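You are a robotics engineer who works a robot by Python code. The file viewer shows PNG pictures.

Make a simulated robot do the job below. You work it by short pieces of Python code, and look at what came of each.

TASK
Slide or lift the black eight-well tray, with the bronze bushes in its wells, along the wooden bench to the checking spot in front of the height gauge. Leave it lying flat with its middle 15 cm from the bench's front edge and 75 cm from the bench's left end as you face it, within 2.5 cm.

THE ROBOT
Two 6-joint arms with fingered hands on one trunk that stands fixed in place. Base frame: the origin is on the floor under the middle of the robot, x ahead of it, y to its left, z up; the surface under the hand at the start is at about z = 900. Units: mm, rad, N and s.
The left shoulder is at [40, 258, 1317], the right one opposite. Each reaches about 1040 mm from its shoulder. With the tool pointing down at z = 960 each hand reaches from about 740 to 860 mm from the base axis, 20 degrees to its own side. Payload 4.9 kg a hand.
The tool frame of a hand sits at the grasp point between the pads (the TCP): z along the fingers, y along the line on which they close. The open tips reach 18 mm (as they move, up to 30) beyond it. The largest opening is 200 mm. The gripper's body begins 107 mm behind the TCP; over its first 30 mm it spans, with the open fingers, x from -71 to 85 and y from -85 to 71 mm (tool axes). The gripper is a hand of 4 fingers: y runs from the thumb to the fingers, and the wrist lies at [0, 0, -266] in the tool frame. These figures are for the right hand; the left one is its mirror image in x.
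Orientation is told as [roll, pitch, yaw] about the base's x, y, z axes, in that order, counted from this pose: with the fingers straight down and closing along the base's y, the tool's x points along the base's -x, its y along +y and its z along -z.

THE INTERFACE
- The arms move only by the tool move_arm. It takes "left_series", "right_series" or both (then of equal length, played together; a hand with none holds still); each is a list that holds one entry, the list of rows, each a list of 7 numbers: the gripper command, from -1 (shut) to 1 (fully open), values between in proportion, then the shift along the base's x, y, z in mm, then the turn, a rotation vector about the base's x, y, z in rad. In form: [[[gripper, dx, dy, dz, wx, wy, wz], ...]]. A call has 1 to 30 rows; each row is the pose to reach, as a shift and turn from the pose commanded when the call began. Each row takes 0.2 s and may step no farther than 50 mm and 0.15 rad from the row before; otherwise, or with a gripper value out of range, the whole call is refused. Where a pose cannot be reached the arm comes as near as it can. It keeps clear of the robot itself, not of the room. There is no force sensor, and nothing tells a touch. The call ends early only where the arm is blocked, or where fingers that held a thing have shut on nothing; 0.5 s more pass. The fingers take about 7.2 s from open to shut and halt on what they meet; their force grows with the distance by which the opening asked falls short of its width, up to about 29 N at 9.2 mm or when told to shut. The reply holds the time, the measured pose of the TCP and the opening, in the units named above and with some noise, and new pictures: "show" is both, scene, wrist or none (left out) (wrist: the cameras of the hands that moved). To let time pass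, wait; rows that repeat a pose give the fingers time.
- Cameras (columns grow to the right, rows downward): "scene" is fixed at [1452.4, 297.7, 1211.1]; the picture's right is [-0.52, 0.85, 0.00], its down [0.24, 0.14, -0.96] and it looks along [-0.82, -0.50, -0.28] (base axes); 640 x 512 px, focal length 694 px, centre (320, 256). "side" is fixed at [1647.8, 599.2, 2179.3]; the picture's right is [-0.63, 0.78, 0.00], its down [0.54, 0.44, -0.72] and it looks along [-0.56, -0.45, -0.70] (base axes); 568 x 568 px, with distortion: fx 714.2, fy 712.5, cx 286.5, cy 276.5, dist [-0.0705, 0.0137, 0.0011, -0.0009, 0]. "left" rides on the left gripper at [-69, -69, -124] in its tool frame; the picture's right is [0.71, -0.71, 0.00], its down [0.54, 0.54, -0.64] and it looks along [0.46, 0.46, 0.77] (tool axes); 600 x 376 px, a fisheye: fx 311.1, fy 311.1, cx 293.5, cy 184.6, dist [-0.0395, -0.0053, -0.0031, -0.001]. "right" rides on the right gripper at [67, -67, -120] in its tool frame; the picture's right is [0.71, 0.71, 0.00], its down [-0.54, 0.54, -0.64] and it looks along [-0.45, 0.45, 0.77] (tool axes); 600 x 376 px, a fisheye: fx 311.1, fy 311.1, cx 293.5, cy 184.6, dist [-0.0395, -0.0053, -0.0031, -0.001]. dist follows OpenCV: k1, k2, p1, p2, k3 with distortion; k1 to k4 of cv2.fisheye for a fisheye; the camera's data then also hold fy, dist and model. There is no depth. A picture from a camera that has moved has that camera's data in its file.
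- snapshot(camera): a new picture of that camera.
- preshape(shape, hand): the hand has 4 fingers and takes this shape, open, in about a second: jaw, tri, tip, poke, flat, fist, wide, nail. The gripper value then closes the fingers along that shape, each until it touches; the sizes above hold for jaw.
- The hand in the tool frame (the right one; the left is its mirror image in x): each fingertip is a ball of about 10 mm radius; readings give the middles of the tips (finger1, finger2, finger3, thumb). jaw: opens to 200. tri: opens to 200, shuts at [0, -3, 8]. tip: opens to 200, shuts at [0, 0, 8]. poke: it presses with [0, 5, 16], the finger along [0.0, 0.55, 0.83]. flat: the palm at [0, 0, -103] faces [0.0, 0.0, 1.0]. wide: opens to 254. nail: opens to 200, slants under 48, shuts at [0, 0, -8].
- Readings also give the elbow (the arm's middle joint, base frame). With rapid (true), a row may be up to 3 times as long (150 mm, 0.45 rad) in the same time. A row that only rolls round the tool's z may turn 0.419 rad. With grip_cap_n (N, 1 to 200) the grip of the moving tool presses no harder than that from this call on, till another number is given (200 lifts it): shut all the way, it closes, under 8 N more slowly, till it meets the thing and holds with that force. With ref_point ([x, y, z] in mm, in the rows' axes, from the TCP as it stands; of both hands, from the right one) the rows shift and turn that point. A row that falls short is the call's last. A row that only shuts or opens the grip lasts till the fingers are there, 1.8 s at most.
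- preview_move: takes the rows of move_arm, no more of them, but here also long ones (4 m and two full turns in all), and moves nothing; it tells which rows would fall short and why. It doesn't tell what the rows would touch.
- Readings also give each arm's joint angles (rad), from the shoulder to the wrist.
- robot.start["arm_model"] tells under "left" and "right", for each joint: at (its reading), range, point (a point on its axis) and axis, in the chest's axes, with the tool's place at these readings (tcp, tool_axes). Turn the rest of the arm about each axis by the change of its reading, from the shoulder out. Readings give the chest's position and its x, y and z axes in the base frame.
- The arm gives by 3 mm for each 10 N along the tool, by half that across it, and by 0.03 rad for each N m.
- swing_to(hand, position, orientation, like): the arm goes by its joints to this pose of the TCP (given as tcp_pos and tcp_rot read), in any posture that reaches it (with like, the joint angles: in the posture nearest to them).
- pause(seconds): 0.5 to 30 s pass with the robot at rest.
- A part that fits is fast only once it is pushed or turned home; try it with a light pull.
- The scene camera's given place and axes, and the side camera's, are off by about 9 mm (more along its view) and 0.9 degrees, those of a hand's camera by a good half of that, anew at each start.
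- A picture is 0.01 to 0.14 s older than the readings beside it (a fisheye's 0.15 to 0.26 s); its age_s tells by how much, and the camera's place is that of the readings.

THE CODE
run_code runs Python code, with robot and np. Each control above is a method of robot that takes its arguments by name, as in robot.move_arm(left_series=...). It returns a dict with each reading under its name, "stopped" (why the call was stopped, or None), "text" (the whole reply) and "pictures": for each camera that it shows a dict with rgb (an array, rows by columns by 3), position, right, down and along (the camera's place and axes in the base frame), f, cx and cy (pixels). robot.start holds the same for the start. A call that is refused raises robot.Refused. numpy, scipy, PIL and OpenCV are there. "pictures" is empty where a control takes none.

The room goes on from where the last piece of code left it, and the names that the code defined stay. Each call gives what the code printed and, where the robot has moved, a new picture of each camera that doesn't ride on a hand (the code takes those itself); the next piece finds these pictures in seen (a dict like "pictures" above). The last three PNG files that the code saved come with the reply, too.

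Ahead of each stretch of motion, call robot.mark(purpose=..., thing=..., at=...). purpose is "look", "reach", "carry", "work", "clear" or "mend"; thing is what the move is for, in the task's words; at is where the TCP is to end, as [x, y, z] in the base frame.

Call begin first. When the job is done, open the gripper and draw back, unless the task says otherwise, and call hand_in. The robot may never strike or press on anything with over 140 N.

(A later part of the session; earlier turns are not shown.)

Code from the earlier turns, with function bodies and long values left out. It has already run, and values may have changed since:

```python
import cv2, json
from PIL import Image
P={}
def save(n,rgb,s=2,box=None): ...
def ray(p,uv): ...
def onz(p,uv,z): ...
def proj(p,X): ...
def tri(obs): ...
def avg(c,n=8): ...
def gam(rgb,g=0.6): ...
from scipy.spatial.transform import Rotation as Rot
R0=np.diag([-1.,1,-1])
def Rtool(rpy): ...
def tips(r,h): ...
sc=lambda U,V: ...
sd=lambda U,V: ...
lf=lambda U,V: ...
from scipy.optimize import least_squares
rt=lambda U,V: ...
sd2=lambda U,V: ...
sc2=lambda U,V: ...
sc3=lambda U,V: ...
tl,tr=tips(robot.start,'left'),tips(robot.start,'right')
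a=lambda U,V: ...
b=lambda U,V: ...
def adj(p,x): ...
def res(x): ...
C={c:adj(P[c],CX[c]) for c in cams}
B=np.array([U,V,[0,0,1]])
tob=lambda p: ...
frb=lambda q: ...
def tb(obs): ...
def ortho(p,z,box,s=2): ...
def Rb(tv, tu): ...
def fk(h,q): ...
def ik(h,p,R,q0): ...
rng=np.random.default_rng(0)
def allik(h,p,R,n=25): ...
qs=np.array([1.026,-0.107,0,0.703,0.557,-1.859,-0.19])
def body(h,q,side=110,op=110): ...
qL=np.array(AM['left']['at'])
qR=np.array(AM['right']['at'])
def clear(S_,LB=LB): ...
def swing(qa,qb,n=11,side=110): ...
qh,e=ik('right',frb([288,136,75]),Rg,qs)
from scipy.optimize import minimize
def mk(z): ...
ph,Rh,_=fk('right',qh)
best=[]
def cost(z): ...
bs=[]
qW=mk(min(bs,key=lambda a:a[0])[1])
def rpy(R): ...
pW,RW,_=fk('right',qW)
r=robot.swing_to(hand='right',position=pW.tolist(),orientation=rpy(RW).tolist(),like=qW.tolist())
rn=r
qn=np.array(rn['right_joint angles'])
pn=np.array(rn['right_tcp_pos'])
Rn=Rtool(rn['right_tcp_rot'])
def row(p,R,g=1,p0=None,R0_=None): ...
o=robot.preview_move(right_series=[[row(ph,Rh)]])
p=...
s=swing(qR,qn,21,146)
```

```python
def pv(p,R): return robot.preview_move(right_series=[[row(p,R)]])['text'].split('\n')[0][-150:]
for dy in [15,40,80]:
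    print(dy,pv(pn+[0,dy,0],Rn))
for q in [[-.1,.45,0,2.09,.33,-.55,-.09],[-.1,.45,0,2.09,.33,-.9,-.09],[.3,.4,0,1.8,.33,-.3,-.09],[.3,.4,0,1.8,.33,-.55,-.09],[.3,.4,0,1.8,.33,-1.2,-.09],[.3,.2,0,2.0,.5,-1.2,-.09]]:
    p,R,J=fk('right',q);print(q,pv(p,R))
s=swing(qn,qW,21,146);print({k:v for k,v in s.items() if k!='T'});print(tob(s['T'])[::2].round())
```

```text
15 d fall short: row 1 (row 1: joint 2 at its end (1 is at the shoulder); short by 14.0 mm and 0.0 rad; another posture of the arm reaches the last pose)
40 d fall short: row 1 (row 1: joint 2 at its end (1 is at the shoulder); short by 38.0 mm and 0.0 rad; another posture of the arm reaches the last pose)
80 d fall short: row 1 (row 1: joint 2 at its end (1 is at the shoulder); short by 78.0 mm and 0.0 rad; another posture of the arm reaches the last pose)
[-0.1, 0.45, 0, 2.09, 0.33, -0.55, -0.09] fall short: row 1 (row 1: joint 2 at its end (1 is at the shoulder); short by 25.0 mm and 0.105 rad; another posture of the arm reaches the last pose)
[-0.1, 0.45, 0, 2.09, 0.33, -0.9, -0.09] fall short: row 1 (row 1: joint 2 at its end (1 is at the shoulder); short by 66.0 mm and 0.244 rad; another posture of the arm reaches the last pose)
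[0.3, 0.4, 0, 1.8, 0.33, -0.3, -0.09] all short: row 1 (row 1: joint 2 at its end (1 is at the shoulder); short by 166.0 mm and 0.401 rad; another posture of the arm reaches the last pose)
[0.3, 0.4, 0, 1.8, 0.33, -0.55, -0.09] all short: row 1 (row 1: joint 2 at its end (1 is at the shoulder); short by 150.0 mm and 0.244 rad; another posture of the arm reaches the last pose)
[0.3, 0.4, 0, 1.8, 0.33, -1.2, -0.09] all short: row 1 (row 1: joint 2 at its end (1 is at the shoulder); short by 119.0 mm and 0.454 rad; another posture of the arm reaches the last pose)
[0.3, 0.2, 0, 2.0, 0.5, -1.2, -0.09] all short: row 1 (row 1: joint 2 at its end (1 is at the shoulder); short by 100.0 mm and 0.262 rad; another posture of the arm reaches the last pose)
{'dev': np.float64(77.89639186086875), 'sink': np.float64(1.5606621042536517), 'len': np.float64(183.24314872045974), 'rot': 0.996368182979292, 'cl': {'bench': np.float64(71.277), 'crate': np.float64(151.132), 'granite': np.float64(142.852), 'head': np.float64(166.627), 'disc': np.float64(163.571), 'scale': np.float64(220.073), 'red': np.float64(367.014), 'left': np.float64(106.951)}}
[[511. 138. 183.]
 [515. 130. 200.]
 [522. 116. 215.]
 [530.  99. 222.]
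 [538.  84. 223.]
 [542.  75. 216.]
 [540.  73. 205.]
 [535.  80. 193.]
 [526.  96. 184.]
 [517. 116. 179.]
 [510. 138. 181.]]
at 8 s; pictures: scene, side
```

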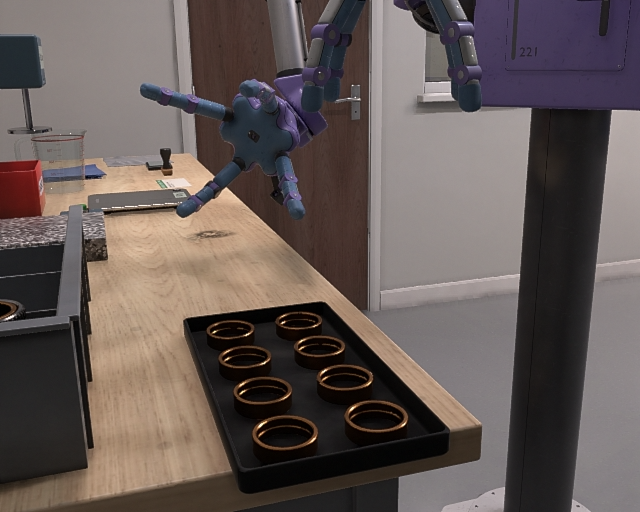

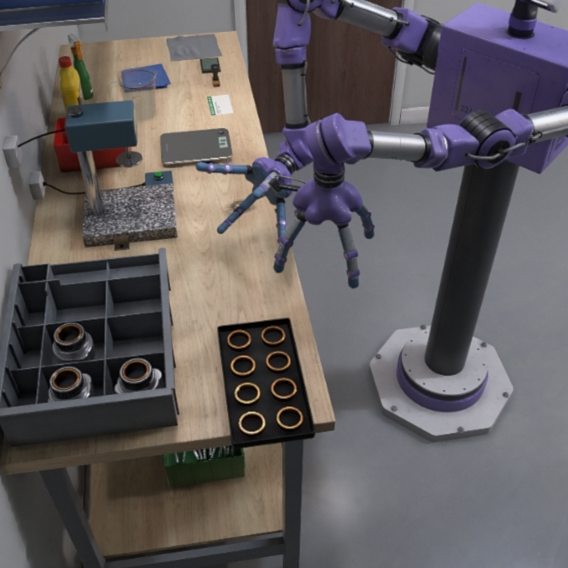

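```python
def cost(z):
    q=mk(z);s=swing(qn,q,11,146);p,R,_=fk('right',q)
    c=s['len']+1.3*np.linalg.norm(p-ph)+120*(s['rot']+1.3*Rot.from_matrix(Rh@R.T).magnitude())
    c+=5*max(0,s['dev']-120)+10*max(0,s['sink']-15)+sum(6*max(0,68-v) for v in s['cl'].values())
    return c
bs=[]
for k in range(8):
    z0=np.array([.1,.4,1.9,.2,-.7,0])+rng.normal(0,.04,6)
    o=minimize(cost,z0,method='Nelder-Mead',bounds=[(0.05,2),(-.3,.48),(.3,2.3),(-.2,.4),(-1.2,-.5),(-2.9,2.9)],options=dict(maxfev=600))
    bs.append((o.fun,o.x));print(round(o.fun),o.x)
qW2=mk(min(bs,key=lambda a:a[0])[1]);s=swing(qn,qW2,21,146);print({k:v for k,v in s.items() if k!='T'})
for t in np.linspace(0,1,11):
    q=qn+(qW2-qn)*t;p,R,J=fk('right',q);print(tob(p).round(),'z',(B@R[:,2]).round(2),'wrist',tob(J[5]).round(),'elbow',tob(J[3]).round(),{k:int(v) for k,v in clear(body('right',q,146)).items()})
pW,RW,_=fk('right',qW2);print(allik('right',pW,RW,60));print(pv(pW,RW))
```

```text
745 [ 0.132  0.165  2.051  0.388 -1.078 -0.236]
765 [ 0.13   0.144  2.089  0.397 -1.1    0.013]
743 [ 0.201  0.114  2.02   0.389 -1.199 -0.188]
795 [ 0.051  0.158  2.087  0.279 -0.859  0.04 ]
770 [ 0.15   0.141  2.087  0.4   -1.089 -0.09 ]
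758 [ 0.163  0.136  2.059  0.4   -1.13  -0.015]
759 [ 0.167  0.105  2.044  0.383 -1.096 -0.038]
760 [ 0.198  0.102  2.049  0.398 -1.197  0.012]
{'dev': np.float64(59.451894517333514), 'sink': np.float64(12.039854791400785), 'len': np.float64(225.25338699981748), 'rot': 1.0234287130377424, 'cl': {'bench': np.float64(67.182), 'crate': np.float64(139.829), 'granite': np.float64(142.852), 'head': np.float64(154.874), 'disc': np.float64(153.537), 'scale': np.float64(222.83), 'red': np.float64(354.845), 'left': np.float64(68.066)}}
[511. 138. 183.] z [-0.73  0.68 -0.1 ] wrist [705. -41. 208.] elbow [847. -63. 581.] {'bench': 76, 'crate': 151, 'granite': 142, 'head': 170, 'disc': 167, 'scale': 290, 'red': 403, 'left': 113}
[520. 139. 206.] z [-0.81  0.58 -0.09] wrist [735. -16. 229.] elbow [940. -65. 568.] {'bench': 99, 'crate': 150, 'granite': 149, 'head': 157, 'disc': 155, 'scale': 269, 'red': 397, 'left': 127}
[532. 131. 221.] z [-0.87  0.49 -0.07] wrist [763.   0. 241.] elbow [1023.  -80.  533.] {'bench': 113, 'crate': 157, 'granite': 157, 'head': 154, 'disc': 153, 'scale': 251, 'red': 377, 'left': 139}
[543. 120. 226.] z [-0.91  0.42 -0.06] wrist [784.   9. 243.] elbow [1088. -103.  477.] {'bench': 116, 'crate': 167, 'granite': 161, 'head': 158, 'disc': 157, 'scale': 237, 'red': 362, 'left': 147}
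[549. 111. 219.] z [-0.92  0.38 -0.07] wrist [794.  11. 238.] elbow [1128. -131.  404.] {'bench': 110, 'crate': 174, 'granite': 161, 'head': 165, 'disc': 163, 'scale': 226, 'red': 355, 'left': 149}
[546. 109. 205.] z [-0.92  0.38 -0.09] wrist [791.   9. 229.] elbow [1140. -161.  323.] {'bench': 98, 'crate': 174, 'granite': 155, 'head': 171, 'disc': 168, 'scale': 222, 'red': 356, 'left': 142}
[535. 114. 188.] z [-0.9   0.42 -0.12] wrist [774.   4. 221.] elbow [1123. -190.  241.] {'bench': 84, 'crate': 166, 'granite': 148, 'head': 177, 'disc': 174, 'scale': 226, 'red': 365, 'left': 126}
[515. 125. 173.] z [-0.86  0.48 -0.16] wrist [743.  -4. 217.] elbow [1078. -216.  167.] {'bench': 75, 'crate': 154, 'granite': 144, 'head': 181, 'disc': 179, 'scale': 229, 'red': 385, 'left': 106}
[490. 137. 165.] z [-0.79  0.57 -0.21] wrist [701. -15. 222.] elbow [1009. -241.  108.] {'bench': 68, 'crate': 142, 'granite': 149, 'head': 189, 'disc': 188, 'scale': 250, 'red': 415, 'left': 92}
[463. 144. 166.] z [-0.71  0.65 -0.28] wrist [650. -29. 240.] elbow [ 923. -265.   71.] {'bench': 68, 'crate': 140, 'granite': 167, 'head': 200, 'disc': 200, 'scale': 291, 'red': 444, 'left': 81}
[436. 141. 176.] z [-0.6   0.71 -0.36] wrist [596. -48. 273.] elbow [ 829. -292.   59.] {'bench': 78, 'crate': 153, 'granite': 197, 'head': 217, 'disc': 218, 'scale': 354, 'red': 467, 'left': 68}
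[array([ 0.201,  0.114,  0.   ,  2.02 ,  0.389, -1.199, -0.188])]
fall short: row 1 (row 1: joint 2 at its end (1 is at the shoulder); short by 76.0 mm and 0.314 rad; another posture of the arm reaches the last pose)
at 8 s; pictures: scene, side
```

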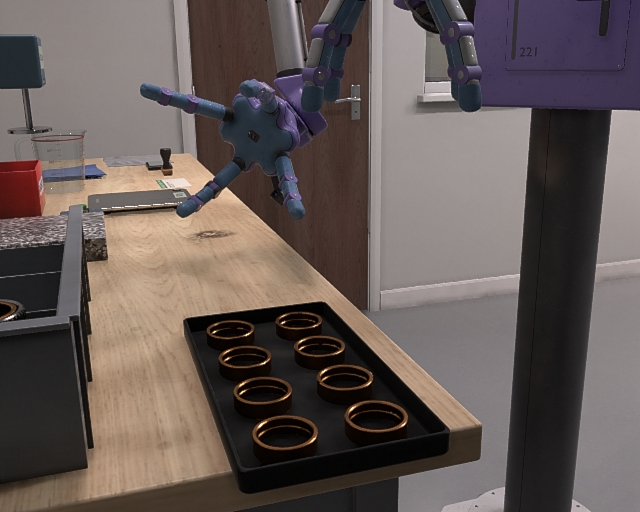

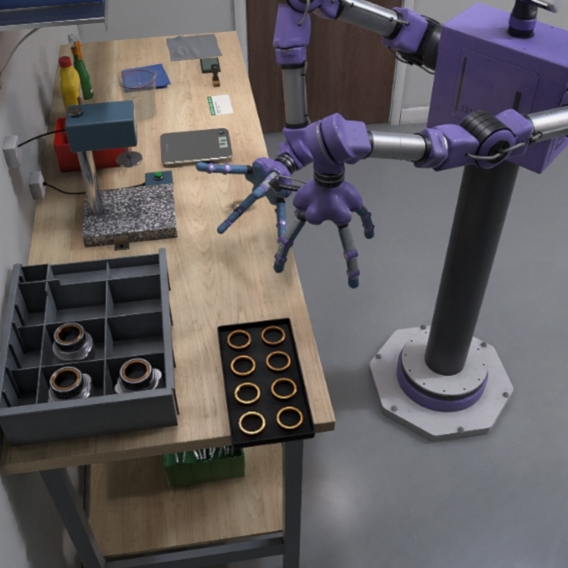

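```python
qW2=mk([0.15,0.165,2.05,0.48,-1.08,-0.236]);s=swing(qn,qW2,21,146);print({k:v for k,v in s.items() if k!='T'})
pW,RW,_=fk('right',qW2);sol=allik('right',pW,RW,40);print(sol,tob(pW))
assert len(sol)==1 and min(s['cl'].values())>55
robot.mark(purpose='reach',thing='black eight-well tray',at=frb([289,136,25]).round().tolist())
r=robot.swing_to(hand='right',position=pW.tolist(),orientation=rpy(RW).tolist(),like=qW2.tolist());print(r['text'])
p=robot.snapshot(camera='right')['pictures']['right'];save('a.png',p['rgb'],2)
```

```text
{'dev': np.float64(61.2250705388546), 'sink': np.float64(9.017641559528329), 'len': np.float64(218.65691142269267), 'rot': 0.9068724110701836, 'cl': {'bench': np.float64(72.85), 'crate': np.float64(150.149), 'granite': np.float64(142.852), 'head': np.float64(153.724), 'disc': np.float64(151.637), 'scale': np.float64(223.68), 'red': np.float64(359.98), 'left': np.float64(56.404)}}
[array([ 0.15 ,  0.165,  0.   ,  2.05 ,  0.48 , -1.08 , -0.236])] [430.587 124.582 183.738]
Traceback (most recent call last):
  File "code15", line 6, in <module>
    r=robot.swing_to(hand='right',position=pW.tolist(),orientation=rpy(RW).tolist(),like=qW2.tolist());print(r['text'])
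Refused: it found no way there; nothing moved
at 8 s; pictures: scene, side
```

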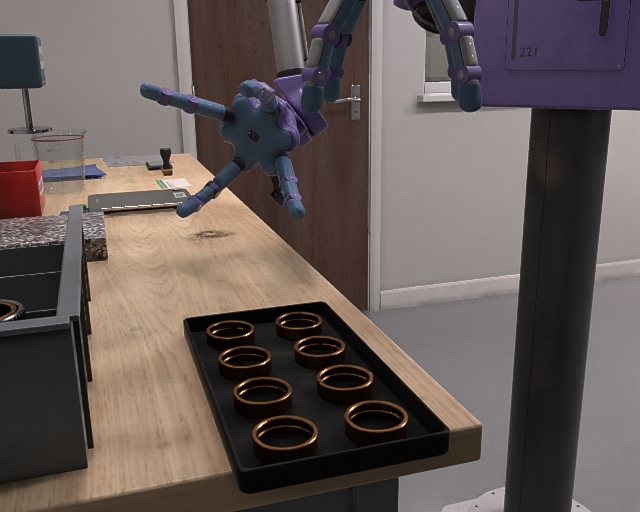

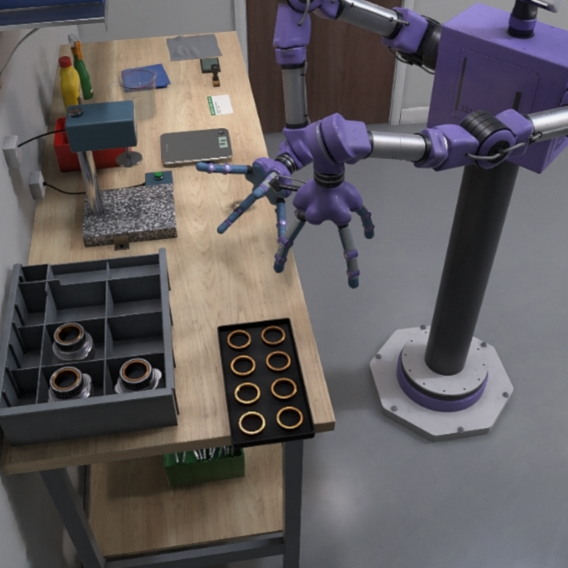

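```python
pm,Rm,_=fk('right',qn)
def rows_q(Q,off=np.zeros(3)):
    out=[]
    for q in Q:
        p,R,_=fk('right',q);out.append(row(p+off,R))
    return out
def steps(rows):
    a=np.array([[1,0,0,0,0,0,0]]+list(rows));Rr=Rot.from_rotvec(a[:,4:])
    return np.linalg.norm(np.diff(a[:,1:4],axis=0),axis=1).max().round(1),(Rr[1:]*Rr[:-1].inv()).magnitude().max().round(3)
for n in [10,15,20,30]:
    rows=rows_q([qn+(qW2-qn)*t for t in np.linspace(0,1,n+1)[1:]])
    print(n,steps(rows),robot.preview_move(right_series=[rows])['text'].split('\n')[0])
```

```text
10 (np.float64(29.8), np.float64(0.149)) right hand would fall short: row 9, 10 (row 9: joint 2 at its end (1 is at the shoulder); short by 23.0 mm and 0.087 rad; another posture of the arm reaches the last pose)
15 (np.float64(20.1), np.float64(0.101)) every row is in reach
20 (np.float64(15.1), np.float64(0.077)) right hand would fall short: row 17, 18, 19, 20 (row 17: joint 2 at its end (1 is at the shoulder); short by 8.0 mm and 0.035 rad; another posture of the arm reaches the last pose)
30 (np.float64(10.2), np.float64(0.052)) right hand would fall short: row 26, 27, 28, 29, 30 (row 26: joint 2 at its end (1 is at the shoulder); short by 12.0 mm and 0.052 rad; another posture of the arm reaches the last pose)
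at 8 s; pictures: scene, side
```

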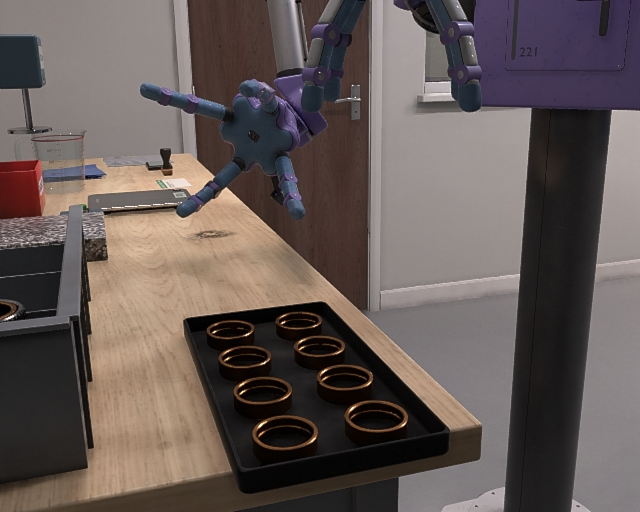

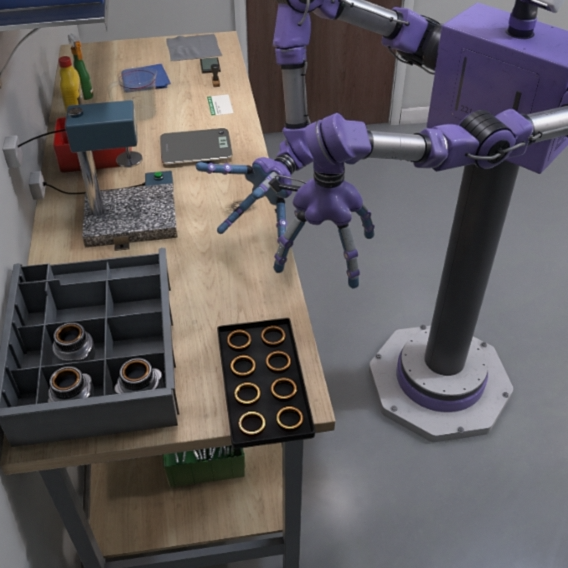

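```python
from scipy.interpolate import PchipInterpolator
def qpath(n,push,rate5=0.0):
    K=np.array([qn,mk([-0.55,1.85,2.07,1.45,0.6,-0.8]),mk([-0.57,1.571,2.07,1.45+rate5,0.45,-0.8]),mk([-0.55,1.3,2.07,1.45+2*rate5,0.25,-0.8]),mk([-0.25,0.8,2.06,1.1,-0.35,-0.6]),qW2])
    T=[0,.25,.4,.55,.77,1];f=PchipInterpolator(T,K);out=[]
    for t in np.linspace(0,1,n+1)[1:]:
        q=f(t);p,R,J=fk('right',q);d=J[3]-J[5];d/=np.linalg.norm(d)
        out.append((q,p+(pn-pm)*max(0,1-4*t)+d*push*np.exp(-((q[1]-1.571)/.2)**2),R))
    return out
for rate5 in [0,-.1,.1]:
  for push in [-1,0,1,2,3,5]:
    o=[]
    for n in [15,18,21,24,27,30]:
        rows=[row(p,R) for q,p,R in qpath(n,push,rate5)]
        t=robot.preview_move(right_series=[rows])['text'].split('\n')[0];o.append('OK' if 'every' in t else t[29:50])
    print(rate5,push,steps(rows),o)
```

```text
0 -1 (np.float64(31.7), np.float64(0.147)) ['row 13, 14, 15 (row 1', 'row 16, 17, 18 (row 1', 'row 19, 20, 21 (row 1', 'row 21, 22, 23, 24 (r', 'row 24, 25, 26, 27 (r', 'row 26, 27, 28, 29, 3']
0 0 (np.float64(31.7), np.float64(0.147)) ['OK', 'row 16, 17, 18 (row 1', 'row 19, 20, 21 (row 1', 'OK', 'OK', 'OK']
0 1 (np.float64(31.7), np.float64(0.147)) ['OK', 'OK', 'OK', 'OK', 'OK', 'OK']
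0 2 (np.float64(31.7), np.float64(0.147)) ['OK', 'OK', 'OK', 'OK', 'OK', 'OK']
0 3 (np.float64(31.7), np.float64(0.147)) ['row 6 (row 6: the arm', 'OK', 'row 9 (row 9: the arm', 'row 9, 10 (row 9: the', 'row 10, 11 (row 10: t', 'row 12, 13 (row 12: t']
0 5 (np.float64(31.7), np.float64(0.147)) ['row 6 (row 6: the arm', 'row 7, 8 (row 7: the ', 'row 8, 9 (row 8: the ', 'row 9, 10, 11 (row 9:', 'row 10, 11, 12 (row 1', 'row 11, 12, 13, 14 (r']
-0.1 -1 (np.float64(29.2), np.float64(0.136)) ['row 13, 14, 15 (row 1', 'row 16, 17, 18 (row 1', 'row 19, 20, 21 (row 1', 'row 21, 22, 23, 24 (r', 'row 24, 25, 26, 27 (r', 'row 26, 27, 28, 29, 3']
-0.1 0 (np.float64(29.2), np.float64(0.136)) ['row 13, 14, 15 (row 1', 'row 16, 17, 18 (row 1', 'row 19, 20, 21 (row 1', 'OK', 'OK', 'OK']
-0.1 1 (np.float64(29.2), np.float64(0.136)) ['OK', 'OK', 'OK', 'OK', 'OK', 'OK']
-0.1 2 (np.float64(29.2), np.float64(0.136)) ['OK', 'OK', 'OK', 'OK', 'OK', 'OK']
-0.1 3 (np.float64(29.2), np.float64(0.136)) ['OK', 'OK', 'OK', 'row 10 (row 10: the a', 'row 11 (row 11: the a', 'row 12, 13 (row 12: t']
-0.1 5 (np.float64(29.2), np.float64(0.136)) ['row 6 (row 6: the arm', 'row 7, 8 (row 7: the ', 'row 8, 9 (row 8: the ', 'row 9, 10, 11 (row 9:', 'row 10, 11, 12 (row 1', 'row 11, 12, 13, 14 (r']
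0.1 -1 (np.float64(33.5), np.float64(0.155)) ['row 13, 14, 15 (row 1', 'row 16, 17, 18 (row 1', 'row 19, 20, 21 (row 1', 'row 21, 22, 23, 24 (r', 'row 24, 25, 26, 27 (r', 'row 26, 27, 28, 29, 3']
0.1 0 (np.float64(33.5), np.float64(0.155)) ['row 13, 14, 15 (row 1', 'row 16, 17, 18 (row 1', 'row 19, 20, 21 (row 1', 'row 21, 22, 23, 24 (r', 'row 24, 25, 26, 27 (r', 'OK']
0.1 1 (np.float64(33.5), np.float64(0.155)) ['OK', 'OK', 'OK', 'row 21, 22, 23, 24 (r', 'row 18 (row 18: the a', 'OK']
0.1 2 (np.float64(33.5), np.float64(0.155)) ['OK', 'OK', 'OK', 'row 10, 21, 22, 23, 2', 'row 24, 25, 26, 27 (r', 'row 13 (row 13: the a']
0.1 3 (np.float64(33.5), np.float64(0.155)) ['row 6 (row 6: the arm', 'row 8 (row 8: the arm', 'row 9 (row 9: the arm', 'row 9, 10, 21, 22, 23', 'row 10, 11, 12, 24, 2', 'row 11, 12, 13 (row 1']
0.1 5 (np.float64(33.5), np.float64(0.155)) ['row 6 (row 6: the arm', 'row 7, 8 (row 7: the ', 'row 8, 9 (row 8: the ', 'row 9, 10, 11, 21, 22', 'row 10, 11, 12, 13, 2', 'row 10, 11, 12, 13, 1']
at 8 s; pictures: scene, side
```

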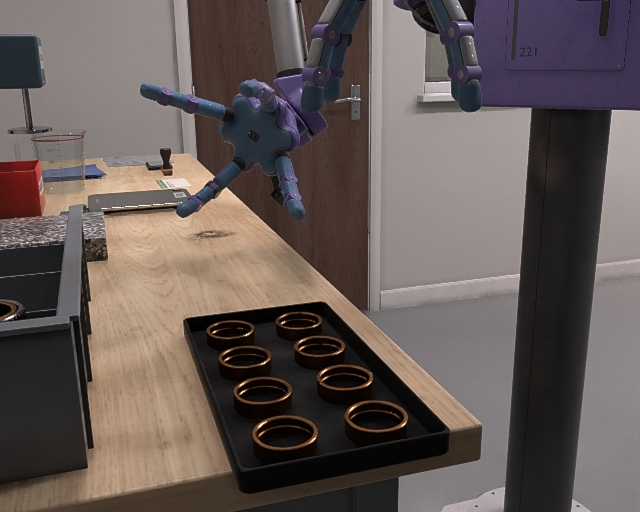

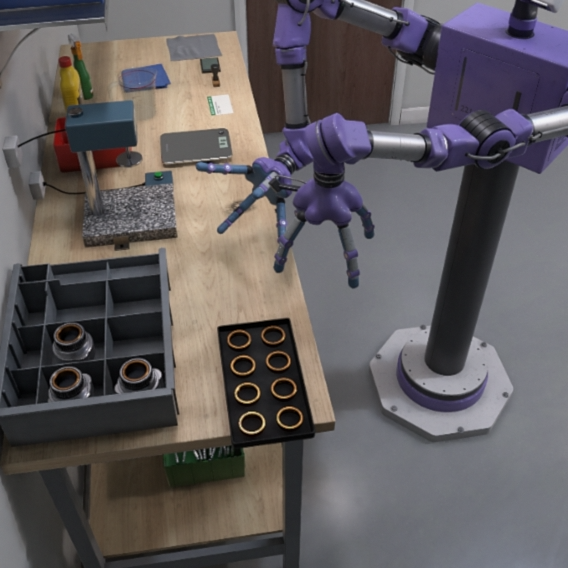

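```python
Rg=Rb(7,4);qh,e=ik('right',frb([289,136,70]),Rg,qs);ph,Rh,_=fk('right',qh);print(qh)
TK=[0,.17,.31,.44,.54,.75,1]
def knots(z):
    return np.array([qn,mk([z[0],1.85,z[1],z[2],z[3],z[4]]),mk([z[0],1.3,z[5],z[2]-.15,z[6],z[7]]),mk([z[8],.9,z[9],z[10]+.08,.22,z[11]]),mk([z[12],z[13],z[14],z[10]-.08,-.3,z[15]]),mk(z[16:22]),qh])
def qleft(t):
    q=qL.copy();s=np.clip(t/.58,0,1);q[1]+=.2*(3*s*s-2*s**3);return q
TT=np.linspace(0,1,25);LBs=[body('left',qleft(t)) for t in TT]
def ev(z):
    Q=PchipInterpolator(TK,knots(z))(TT);f_=[fk('right',q) for q in Q];T=np.array([f[0] for f in f_]);Rr=Rot.from_matrix(np.array([f[1] for f in f_]))
    dl=np.linalg.norm(np.diff(T,axis=0),axis=1);dr=(Rr[1:]*Rr[:-1].inv()).magnitude()
    cl=[clear(body('right',q,146,max(22,110-100*t)),L) for q,t,L in zip(Q,TT,LBs)]
    return Q,T,dl,dr,cl
def cost(z):
    Q,T,dl,dr,cl=ev(z)
    return np.r_[np.diff(T,axis=0).ravel(),2*np.diff(T,2,axis=0).ravel(),200*dr,30*np.diff(Q,axis=0).ravel(),[1.5*max(0,(70 if t<.85 else 55)-min(c.values())) for c,t in zip(cl,TT)]]
z0=np.array([-.5,2.07,1.5,.9,-.8,2.07,.6,-.8,-.25,2.05,1.1,-.6,0,.6,2,-.5,.6,.2,1.5,.7,-1.1,-.2])
lo=np.full(22,-3.);hi=np.full(22,3.);lo[6]=.5;lo[3]=.6;hi[13]=.8
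o=least_squares(cost,z0,bounds=(lo,hi),max_nfev=25);zopt=o.x
Q,T,dl,dr,cl=ev(zopt);print(dl.sum(),dr.sum())
for q,p,c in zip(Q,T,cl): print(q.round(2),tob(p).round(),(B@fk('right',q)[1][:,2]).round(2),min(c,key=c.get),int(min(c.values())),int(c['left']))
```

```text
[ 1.149 -0.1    0.     0.599  0.641 -1.973 -0.124]
521.9832041287777 2.2457544227536514
[-0.91  2.56  0.    2.09  2.17  1.48 -1.32] [511. 138. 183.] [-0.73  0.68 -0.1 ] bench 76 113
[-0.81  2.38  0.    2.13  2.1   1.24 -1.32] [518. 126. 191.] [-0.78  0.61 -0.14] bench 91 116
[-0.73  2.21  0.    2.16  2.04  1.04 -1.33] [523. 108. 199.] [-0.82  0.54 -0.16] bench 101 122
[-0.67  2.03  0.    2.19  1.98  0.89 -1.33] [529.  88. 201.] [-0.86  0.49 -0.16] bench 103 136
[-0.64  1.86  0.    2.22  1.93  0.78 -1.34] [537.  68. 195.] [-0.87  0.47 -0.14] bench 96 159
[-0.64  1.69  0.    2.25  1.88  0.73 -1.39] [548.  51. 186.] [-0.87  0.47 -0.1 ] bench 88 188
[-0.64  1.52  0.    2.28  1.84  0.7  -1.46] [558.  38. 183.] [-0.86  0.5  -0.05] bench 86 218
[-0.64  1.37  0.    2.29  1.8   0.66 -1.52] [566.  28. 181.] [-0.85  0.53 -0.01] bench 86 246
[-0.64  1.22  0.    2.29  1.72  0.59 -1.51] [570.  21. 178.] [-0.84  0.54  0.03] bench 85 270
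[-0.59  1.09  0.    2.27  1.6   0.47 -1.39] [565.  17. 182.] [-0.85  0.52  0.08] bench 84 284
[-0.53  0.97  0.    2.23  1.46  0.31 -1.23] [553.  16. 181.] [-0.87  0.48  0.1 ] bench 81 289
[-0.46  0.85  0.    2.21  1.37  0.14 -1.09] [536.  15. 175.] [-0.89  0.45  0.09] bench 79 286
[-0.37  0.73  0.    2.18  1.3  -0.08 -0.95] [511.  14. 171.] [-0.91  0.41  0.04] bench 80 270
[-0.27  0.62  0.    2.15  1.24 -0.31 -0.82] [483.  19. 166.] [-0.93  0.38 -0.02] bench 78 249
[-0.16  0.5   0.    2.1   1.2  -0.55 -0.72] [456.  28. 153.] [-0.93  0.35 -0.11] bench 72 226
[-0.04  0.38  0.    2.04  1.16 -0.82 -0.63] [426.  37. 136.] [-0.92  0.32 -0.22] bench 66 205
[ 0.09  0.27  0.    1.96  1.12 -1.08 -0.55] [395.  45. 120.] [-0.9   0.28 -0.34] bench 64 188
[ 0.22  0.18  0.    1.87  1.08 -1.3  -0.47] [366.  55. 112.] [-0.86  0.24 -0.46] bench 63 170
[ 0.35  0.11  0.    1.77  1.04 -1.47 -0.41] [340.  71. 114.] [-0.81  0.22 -0.54] bench 71 155
[ 0.48  0.06  0.    1.65  0.98 -1.59 -0.35] [318.  91. 115.] [-0.75  0.21 -0.62] bench 77 144
[ 0.61  0.01  0.    1.49  0.92 -1.71 -0.29] [297. 107. 109.] [-0.67  0.19 -0.72] crate 68 139
[ 0.74 -0.04  0.    1.3   0.86 -1.81 -0.24] [280. 118.  98.] [-0.56  0.16 -0.81] crate 53 122
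[ 0.87 -0.07  0.    1.09  0.79 -1.89 -0.19] [271. 124.  86.] [-0.43  0.12 -0.9 ] crate 44 110
[ 1.01 -0.09  0.    0.85  0.72 -1.95 -0.16] [274. 130.  76.] [-0.28  0.09 -0.96] crate 38 105
[ 1.15 -0.1   0.    0.6   0.64 -1.97 -0.12] [289. 136.  70.] [-0.12  0.07 -0.99] crate 31 102
at 8 s; pictures: none, as the robot has not moved
```

```python
fq=PchipInterpolator(TK,knots(zopt));pL0,RL0,_=fk('left',qL)
def pose_t(t,push):
    q=fq(t);p,R,J=fk('right',q);d=J[3]-J[5];d/=np.linalg.norm(d)
    return p+(pn-pm)*max(0,1-6*t)+d*push*np.exp(-((q[1]-1.571)/.2)**2),R
def lrow(t): p,R,_=fk('left',qleft(t));return row(p,R,1,pL0,RL0)
for push in [0,.5,1,1.5,2,2.5]:
    o=[]
    for n in [14,16,18,20,22,24,26]:
        ts=np.r_[np.linspace(0,.6,n+1)[1:],.7,.8,.9,1]
        t=robot.preview_move(right_series=[[row(*pose_t(t,push)) for t in ts]],left_series=[[lrow(t) for t in ts]])['text'].split('\n')[0];o.append('OK' if 'every' in t else t[:5]+t[29:60])
    print(push,o)
print(t)
```

```text
0 ['rightrow 14, 15, 16, 17, 18 (row 14:', 'rightrow 15, 16, 17, 18, 19, 20 (row', 'rightrow 17, 18, 19, 20, 21, 22 (row', 'rightrow 19, 20, 21, 22, 23, 24 (row', 'rightrow 21, 22, 23, 24, 25, 26 (row', 'rightrow 23, 24, 25, 26, 27, 28 (row', 'OK']
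0.5 ['OK', 'OK', 'OK', 'OK', 'OK', 'OK', 'OK']
1 ['OK', 'OK', 'OK', 'OK', 'OK', 'OK', 'OK']
1.5 ['OK', 'OK', 'OK', 'OK', 'OK', 'OK', 'OK']
2 ['OK', "rightrow 6 (row 6: the arm can't tak", 'OK', "rightrow 8 (row 8: the arm can't tak", 'OK', "rightrow 10 (row 10: the arm can't t", "rightrow 10 (row 10: the arm can't t"]
2.5 ["rightrow 6 (row 6: the arm can't tak", "rightrow 6 (row 6: the arm can't tak", "rightrow 7 (row 7: the arm can't tak", "rightrow 8 (row 8: the arm can't tak", "rightrow 9 (row 9: the arm can't tak", "rightrow 9, 10 (row 9: the arm can't", 'rightrow 10, 11 (row 10: the arm can']
right hand would fall short: row 10, 11 (row 10: the arm can't take that pose from this posture; short by 7.0 mm and 0.017 rad; another posture of the arm reaches the last pose)
at 8 s; pictures: scene, side
```

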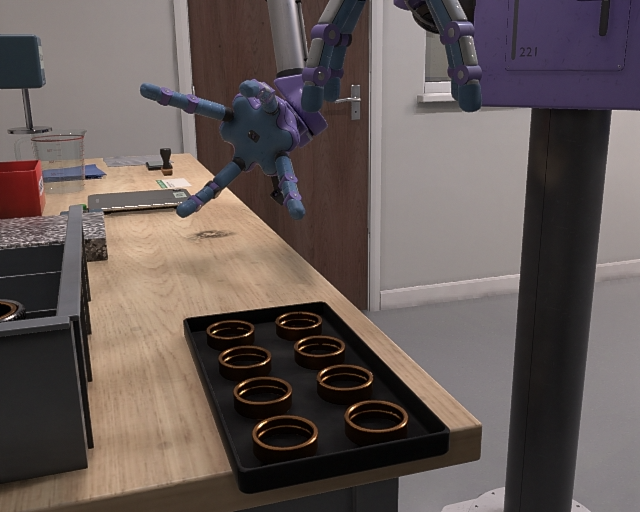

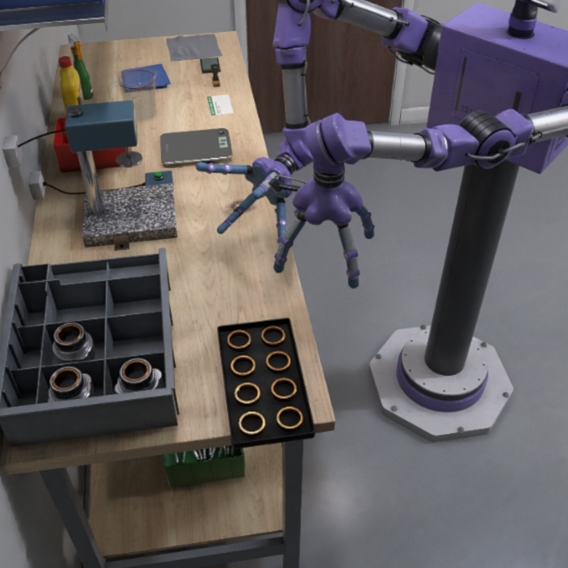

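```python
ts=np.linspace(0,.6,21)[1:]
rows=[row(*pose_t(t,1.1),1-1.05*t/.6) for t in ts];lrows=[lrow(t) for t in ts];print(steps(rows),steps(lrows))
robot.mark(purpose='reach',thing='black eight-well tray',at=frb([289,136,25]).round().tolist())
r=robot.move_arm(right_series=[rows],left_series=[lrows],show='wrist');print(r['text']);print(fq(.6),pose_t(.6,0)[0])
r1=r;PL1=avg('left',4);PR1=avg('right',4)
save('a.png',PL1['rgb'],2);save('b.png',PR1['rgb'],2)
```

```text
(np.float64(24.9), np.float64(0.079)) (np.float64(11.8), np.float64(0.015))
t: 13.0
left_tcp_pos: [781.4, 104.8, 1173.4]
left_tcp_rot: [0.012, 0.006, -0.187]
left_grip_width: 200.0
left_shape: jaw
left_fingertips: [[-110.3, -0.4, 8.0], [0.2, 110.5, 8.4], [109.2, -0.3, 7.0], [-0.4, -109.4, 8.3]]
left_joint angles: [1.534, -0.209, 0.0, 0.379, 2.15, 2.484, -2.525]
left_elbow: [405.4, 180.4, 1338.1]
right_tcp_pos: [644.4, -221.7, 1046.1]
right_tcp_rot: [1.407, -0.346, -1.009]
right_grip_width: 93.2
right_shape: tip
right_fingertips: [[143.6, 0.6, -11.2], [0.3, 55.2, 7.8], [-147.4, 0.4, -14.4], [-0.1, -56.5, 8.2]]
right_joint angles: [-0.108, 0.452, 0.0, 2.075, 1.183, -0.661, -0.684]
right_elbow: [35.4, -419.0, 983.0]
left joints allow a turn about the tool's z of: [0.349, -5.585]
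right joints allow a turn about the tool's z of: [3.665, -2.269]
chest position: [-0.4, -1.2, 1317.1]
chest axes: [[1.0, -0.0001, 0.0002], [0.0001, 1.0, 0.0001], [-0.0002, -0.0001, 1.0]]
[-0.111  0.455  0.     2.08   1.18  -0.659 -0.685] [ 642.61  -221.857 1047.297]
at 13 s; pictures: scene, side, a.png, b.png
```

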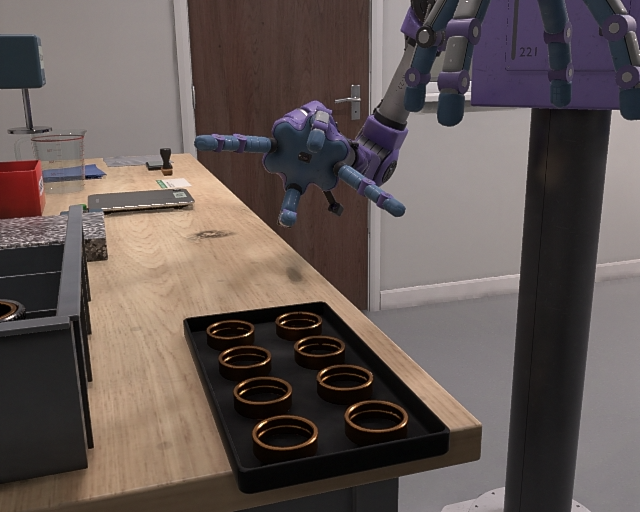

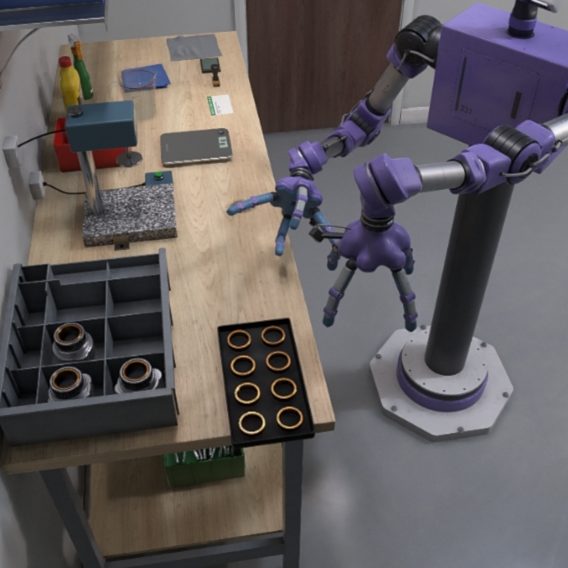

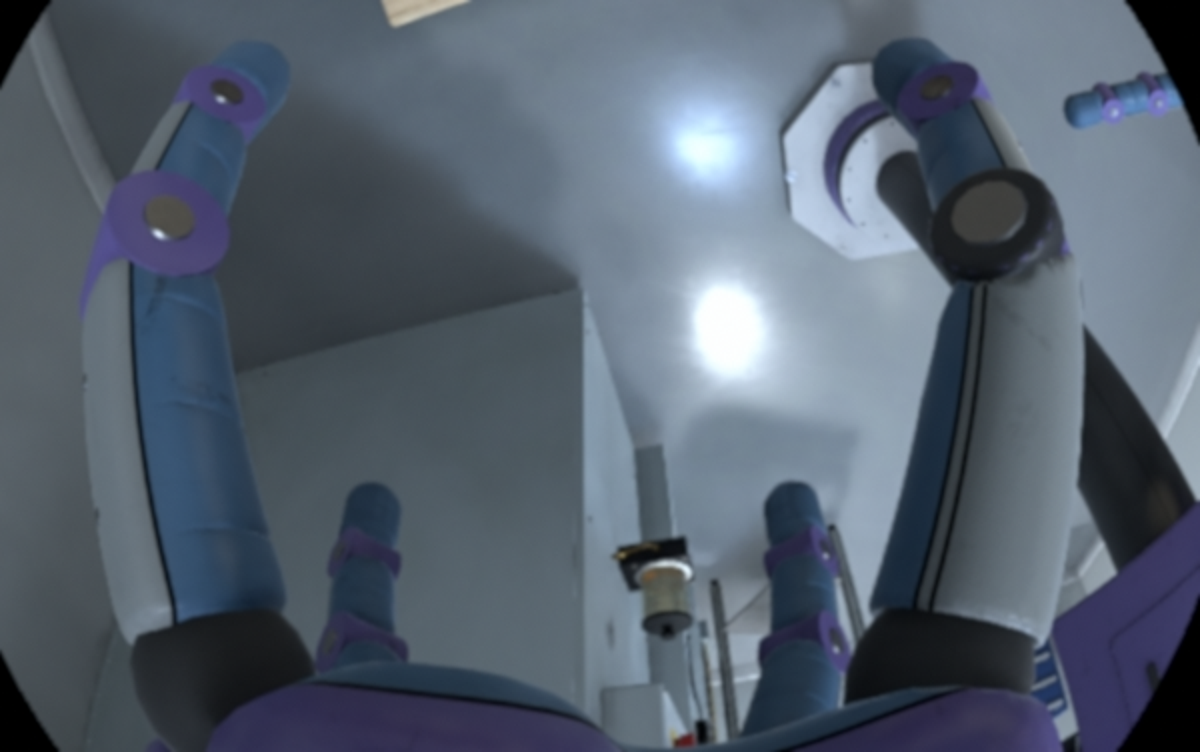

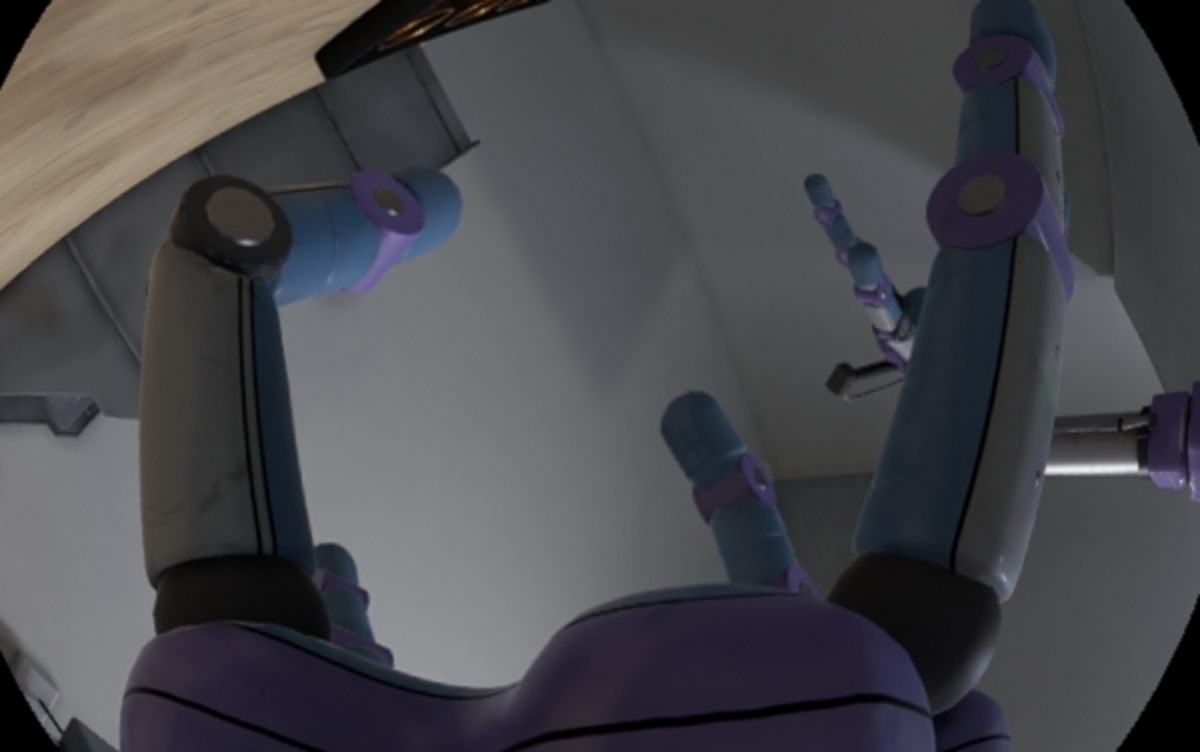

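```python
pc=np.array(r1['right_tcp_pos']);Rc=Rtool(r1['right_tcp_rot'])
Rg=Rb(5,6);pg=frb([289.5,135,54]);p6,R6=pose_t(.6,0);p1,R1=pose_t(1,0)
rows=[];n=18
for s in np.linspace(0,1,n+1)[1:]:
    e=.5*s+.5*(3*s*s-2*s**3);p,R=pose_t(.6+.4*e,0)
    p=p+(pc-p6)*(1-e)+(pg-p1)*e**2
    R=Rot.from_rotvec(Rot.from_matrix(Rg@R1.T).as_rotvec()*e).as_matrix()@R
    rows.append(row(p,R,-.05-.77*min(1,s*1.15),pc,Rc))
print(steps(rows));t=robot.preview_move(right_series=[rows])['text'];print(t);assert 'every' in t
r=robot.move_arm(right_series=[rows],show='none');print(r['text']);r2=r
P2={c:avg(c,8) for c in ['scene','side','right']}
print(tob(r['right_tcp_pos']),tob(tips(r,'right')),Rot.from_matrix(Rg@Rtool(r['right_tcp_rot']).T).as_rotvec())
save('a.png',gam(P2['right']['rgb'],.7),2);save('b.png',gam(P2['scene']['rgb'],.7),5,(130,170,390,370));save('c.png',gam(P2['side']['rgb'],.7),6,(160,220,350,380))
```

```text
(np.float64(20.4), np.float64(0.099))
every row is in reach
right fingertips at the last pose, as now bent (base frame): [[711.0, -80.0, 951.0], [858.0, -131.0, 952.0], [929.0, -269.0, 984.0], [785.0, -217.0, 942.0]]
t: 17.1
left_tcp_pos: [781.7, 104.9, 1173.0]
left_tcp_rot: [0.012, 0.006, -0.185]
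left_grip_width: 200.0
left_shape: jaw
left_fingertips: [[-110.3, -0.4, 8.0], [0.2, 110.5, 8.4], [109.2, -0.3, 7.0], [-0.4, -109.4, 8.3]]
left_joint angles: [1.534, -0.209, 0.0, 0.379, 2.15, 2.484, -2.525]
left_elbow: [405.4, 180.4, 1338.1]
right_tcp_pos: [820.9, -173.3, 955.4]
right_tcp_rot: [0.087, -0.101, -0.71]
right_grip_width: 17.0
right_shape: tip
right_fingertips: [[146.7, -0.3, -12.7], [-0.7, 17.9, 8.1], [-143.2, -0.9, -9.8], [-0.3, -18.6, 9.2]]
right_joint angles: [1.134, -0.119, 0.0, 0.586, 0.565, -1.937, -0.136]
right_elbow: [388.9, -215.4, 1190.9]
right joints allow a turn about the tool's z of: [3.142, -2.793]
chest position: [-0.1, -1.0, 1317.1]
chest axes: [[1.0, 0.0, 0.0], [0.0, 1.0, 0.0], [0.0, 0.0, 1.0]]
[290.089 134.021  54.628] [[292.367 -13.194  52.398]
 [271.545 135.264  48.218]
 [290.995 275.522  78.702]
 [307.81  135.512  43.932]] [-0.002 -0.003 -0.006]
at 17 s; pictures: scene, side, a.png, b.png, c.png
```

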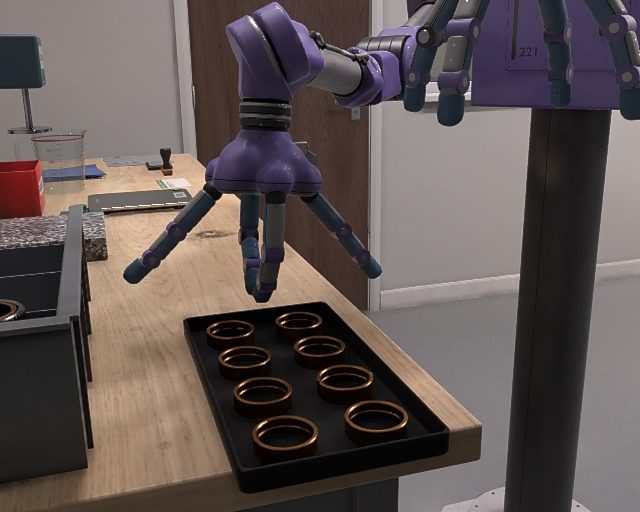

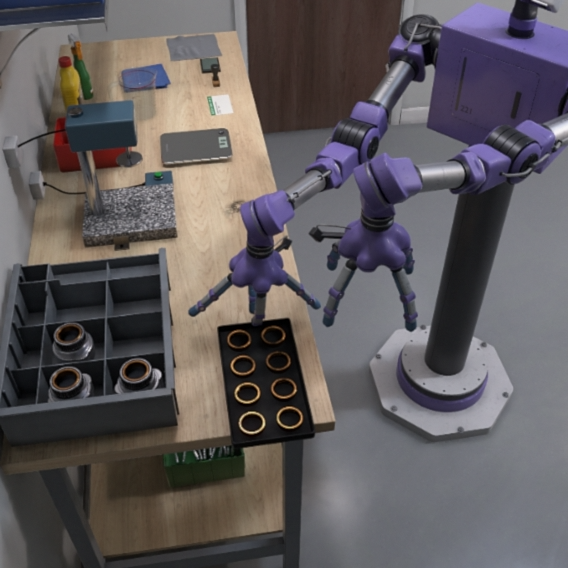

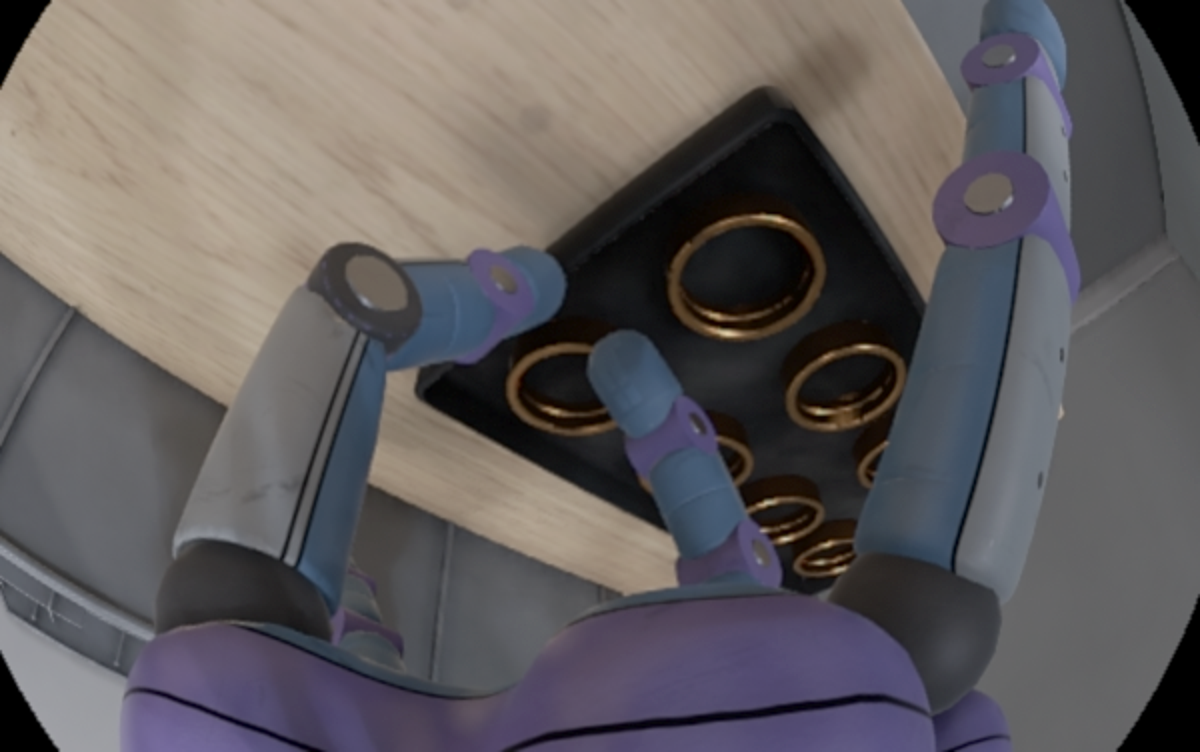

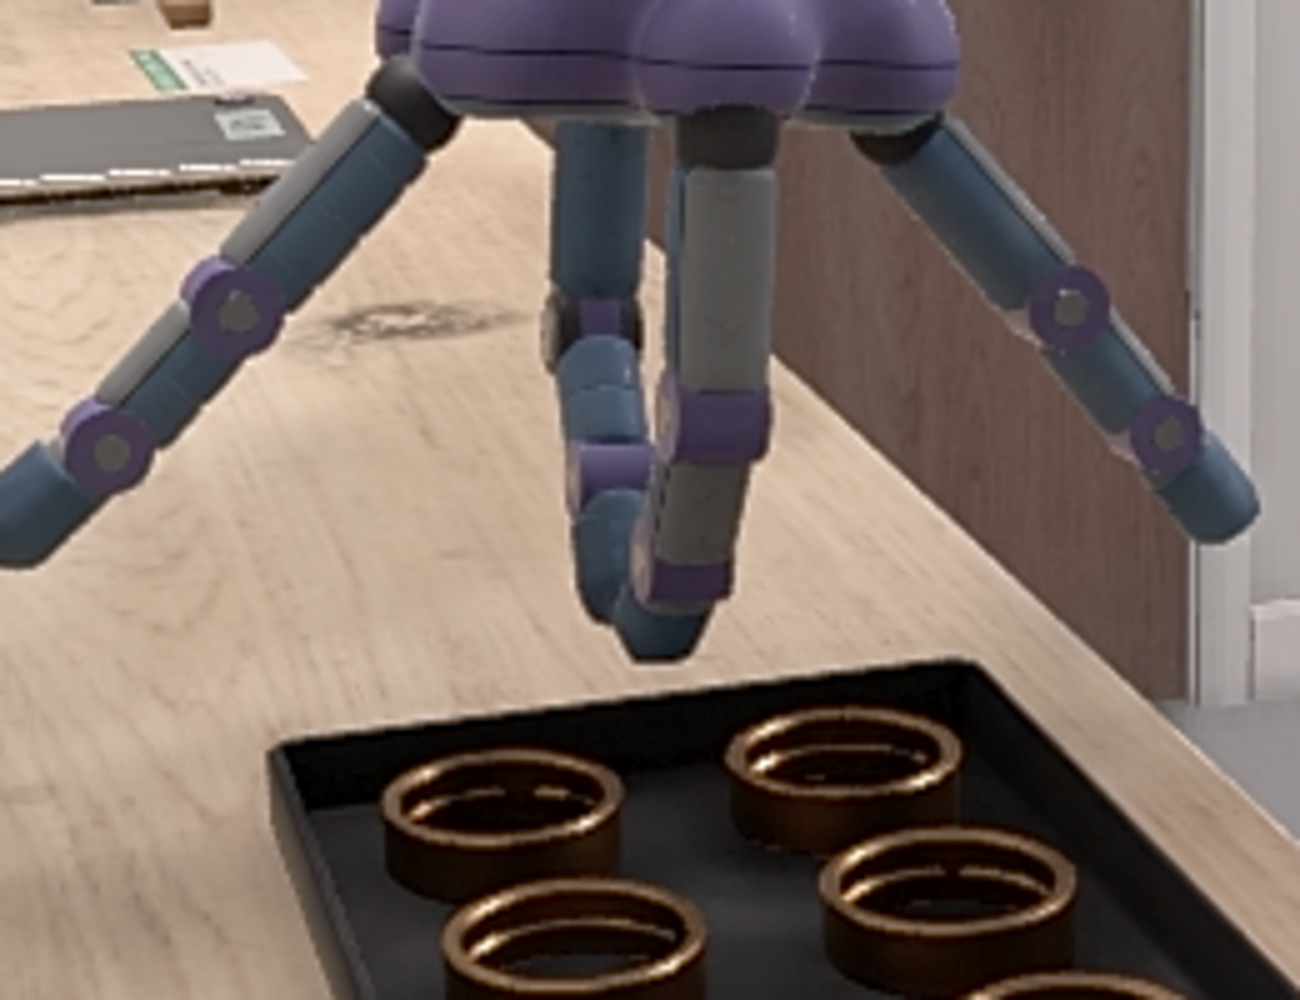

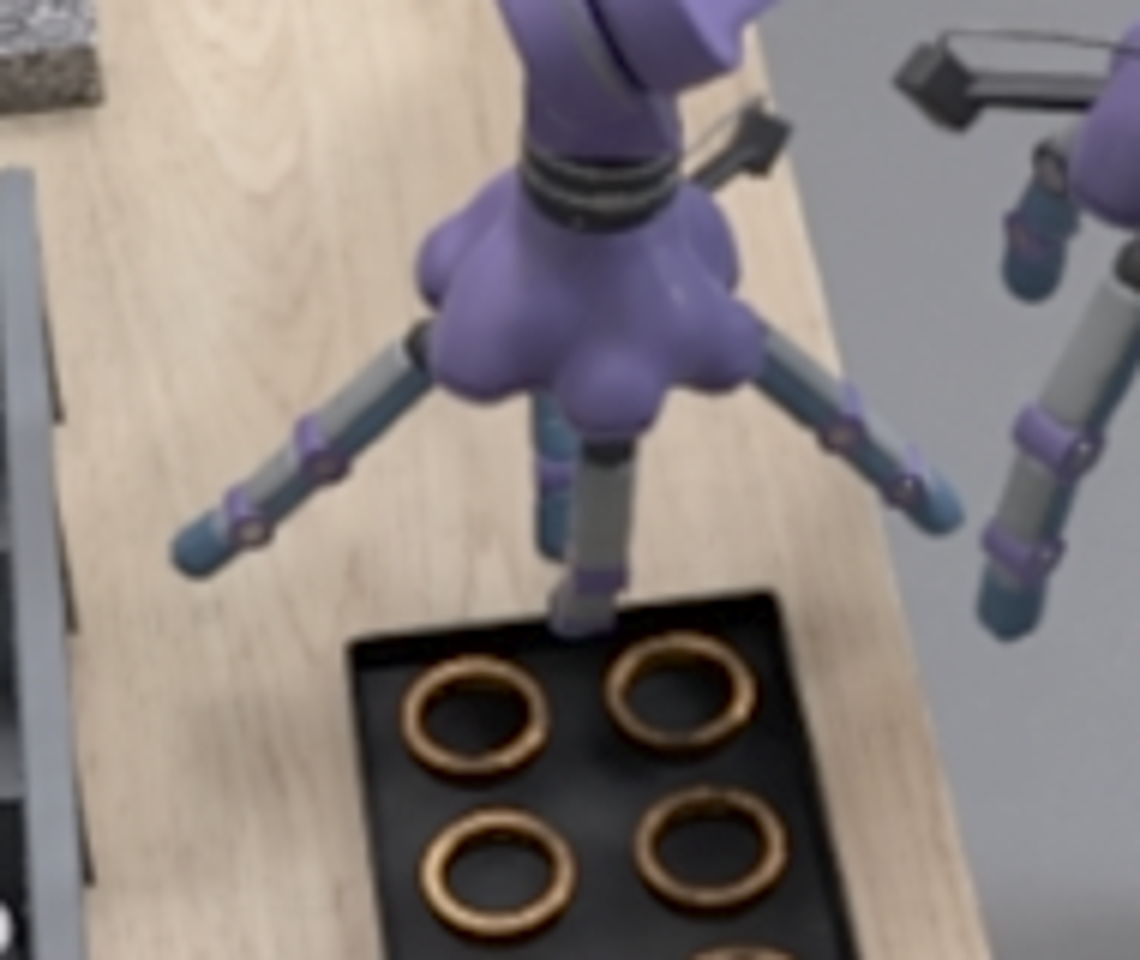

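```python
save('a.png',gam(P2['right']['rgb'],.5),5,(190,30,470,290))
im=cv2.resize(P2['right']['rgb'],None,fx=2,fy=2,interpolation=cv2.INTER_CUBIC)
for u in proj(P2['right'],tips(r2,'right')): cv2.circle(im,(int(u[0]*2),int(u[1]*2)),3,(255,255,0),-1)
print(proj(P2['right'],tips(r2,'right')),proj(P['right'],tr)*2)
Image.fromarray(im).save('b.png')
print((proj(C['scene'],tips(r2,'right'))-[130,170])*5,(proj(C['side'],tips(r2,'right'))-[160,220])*6)
save('c.png',gam(P2['scene']['rgb'],.5),5,(110,240,400,370))
```

```text
[[538.985   2.719]
 [314.673 184.621]
 [158.766 287.508]
 [264.581 142.487]] [[934.192  74.165]
 [798.602 515.869]
 [371.658 518.912]
 [235.958  74.655]]
[[1210.829  508.423]
 [ 647.703  614.572]
 [   7.417  526.25 ]
 [ 613.572  585.197]] [[936.353 512.421]
 [568.844 601.55 ]
 [195.186 552.557]
 [556.698 541.782]]
at 17 s; pictures: a.png, b.png, c.png
```

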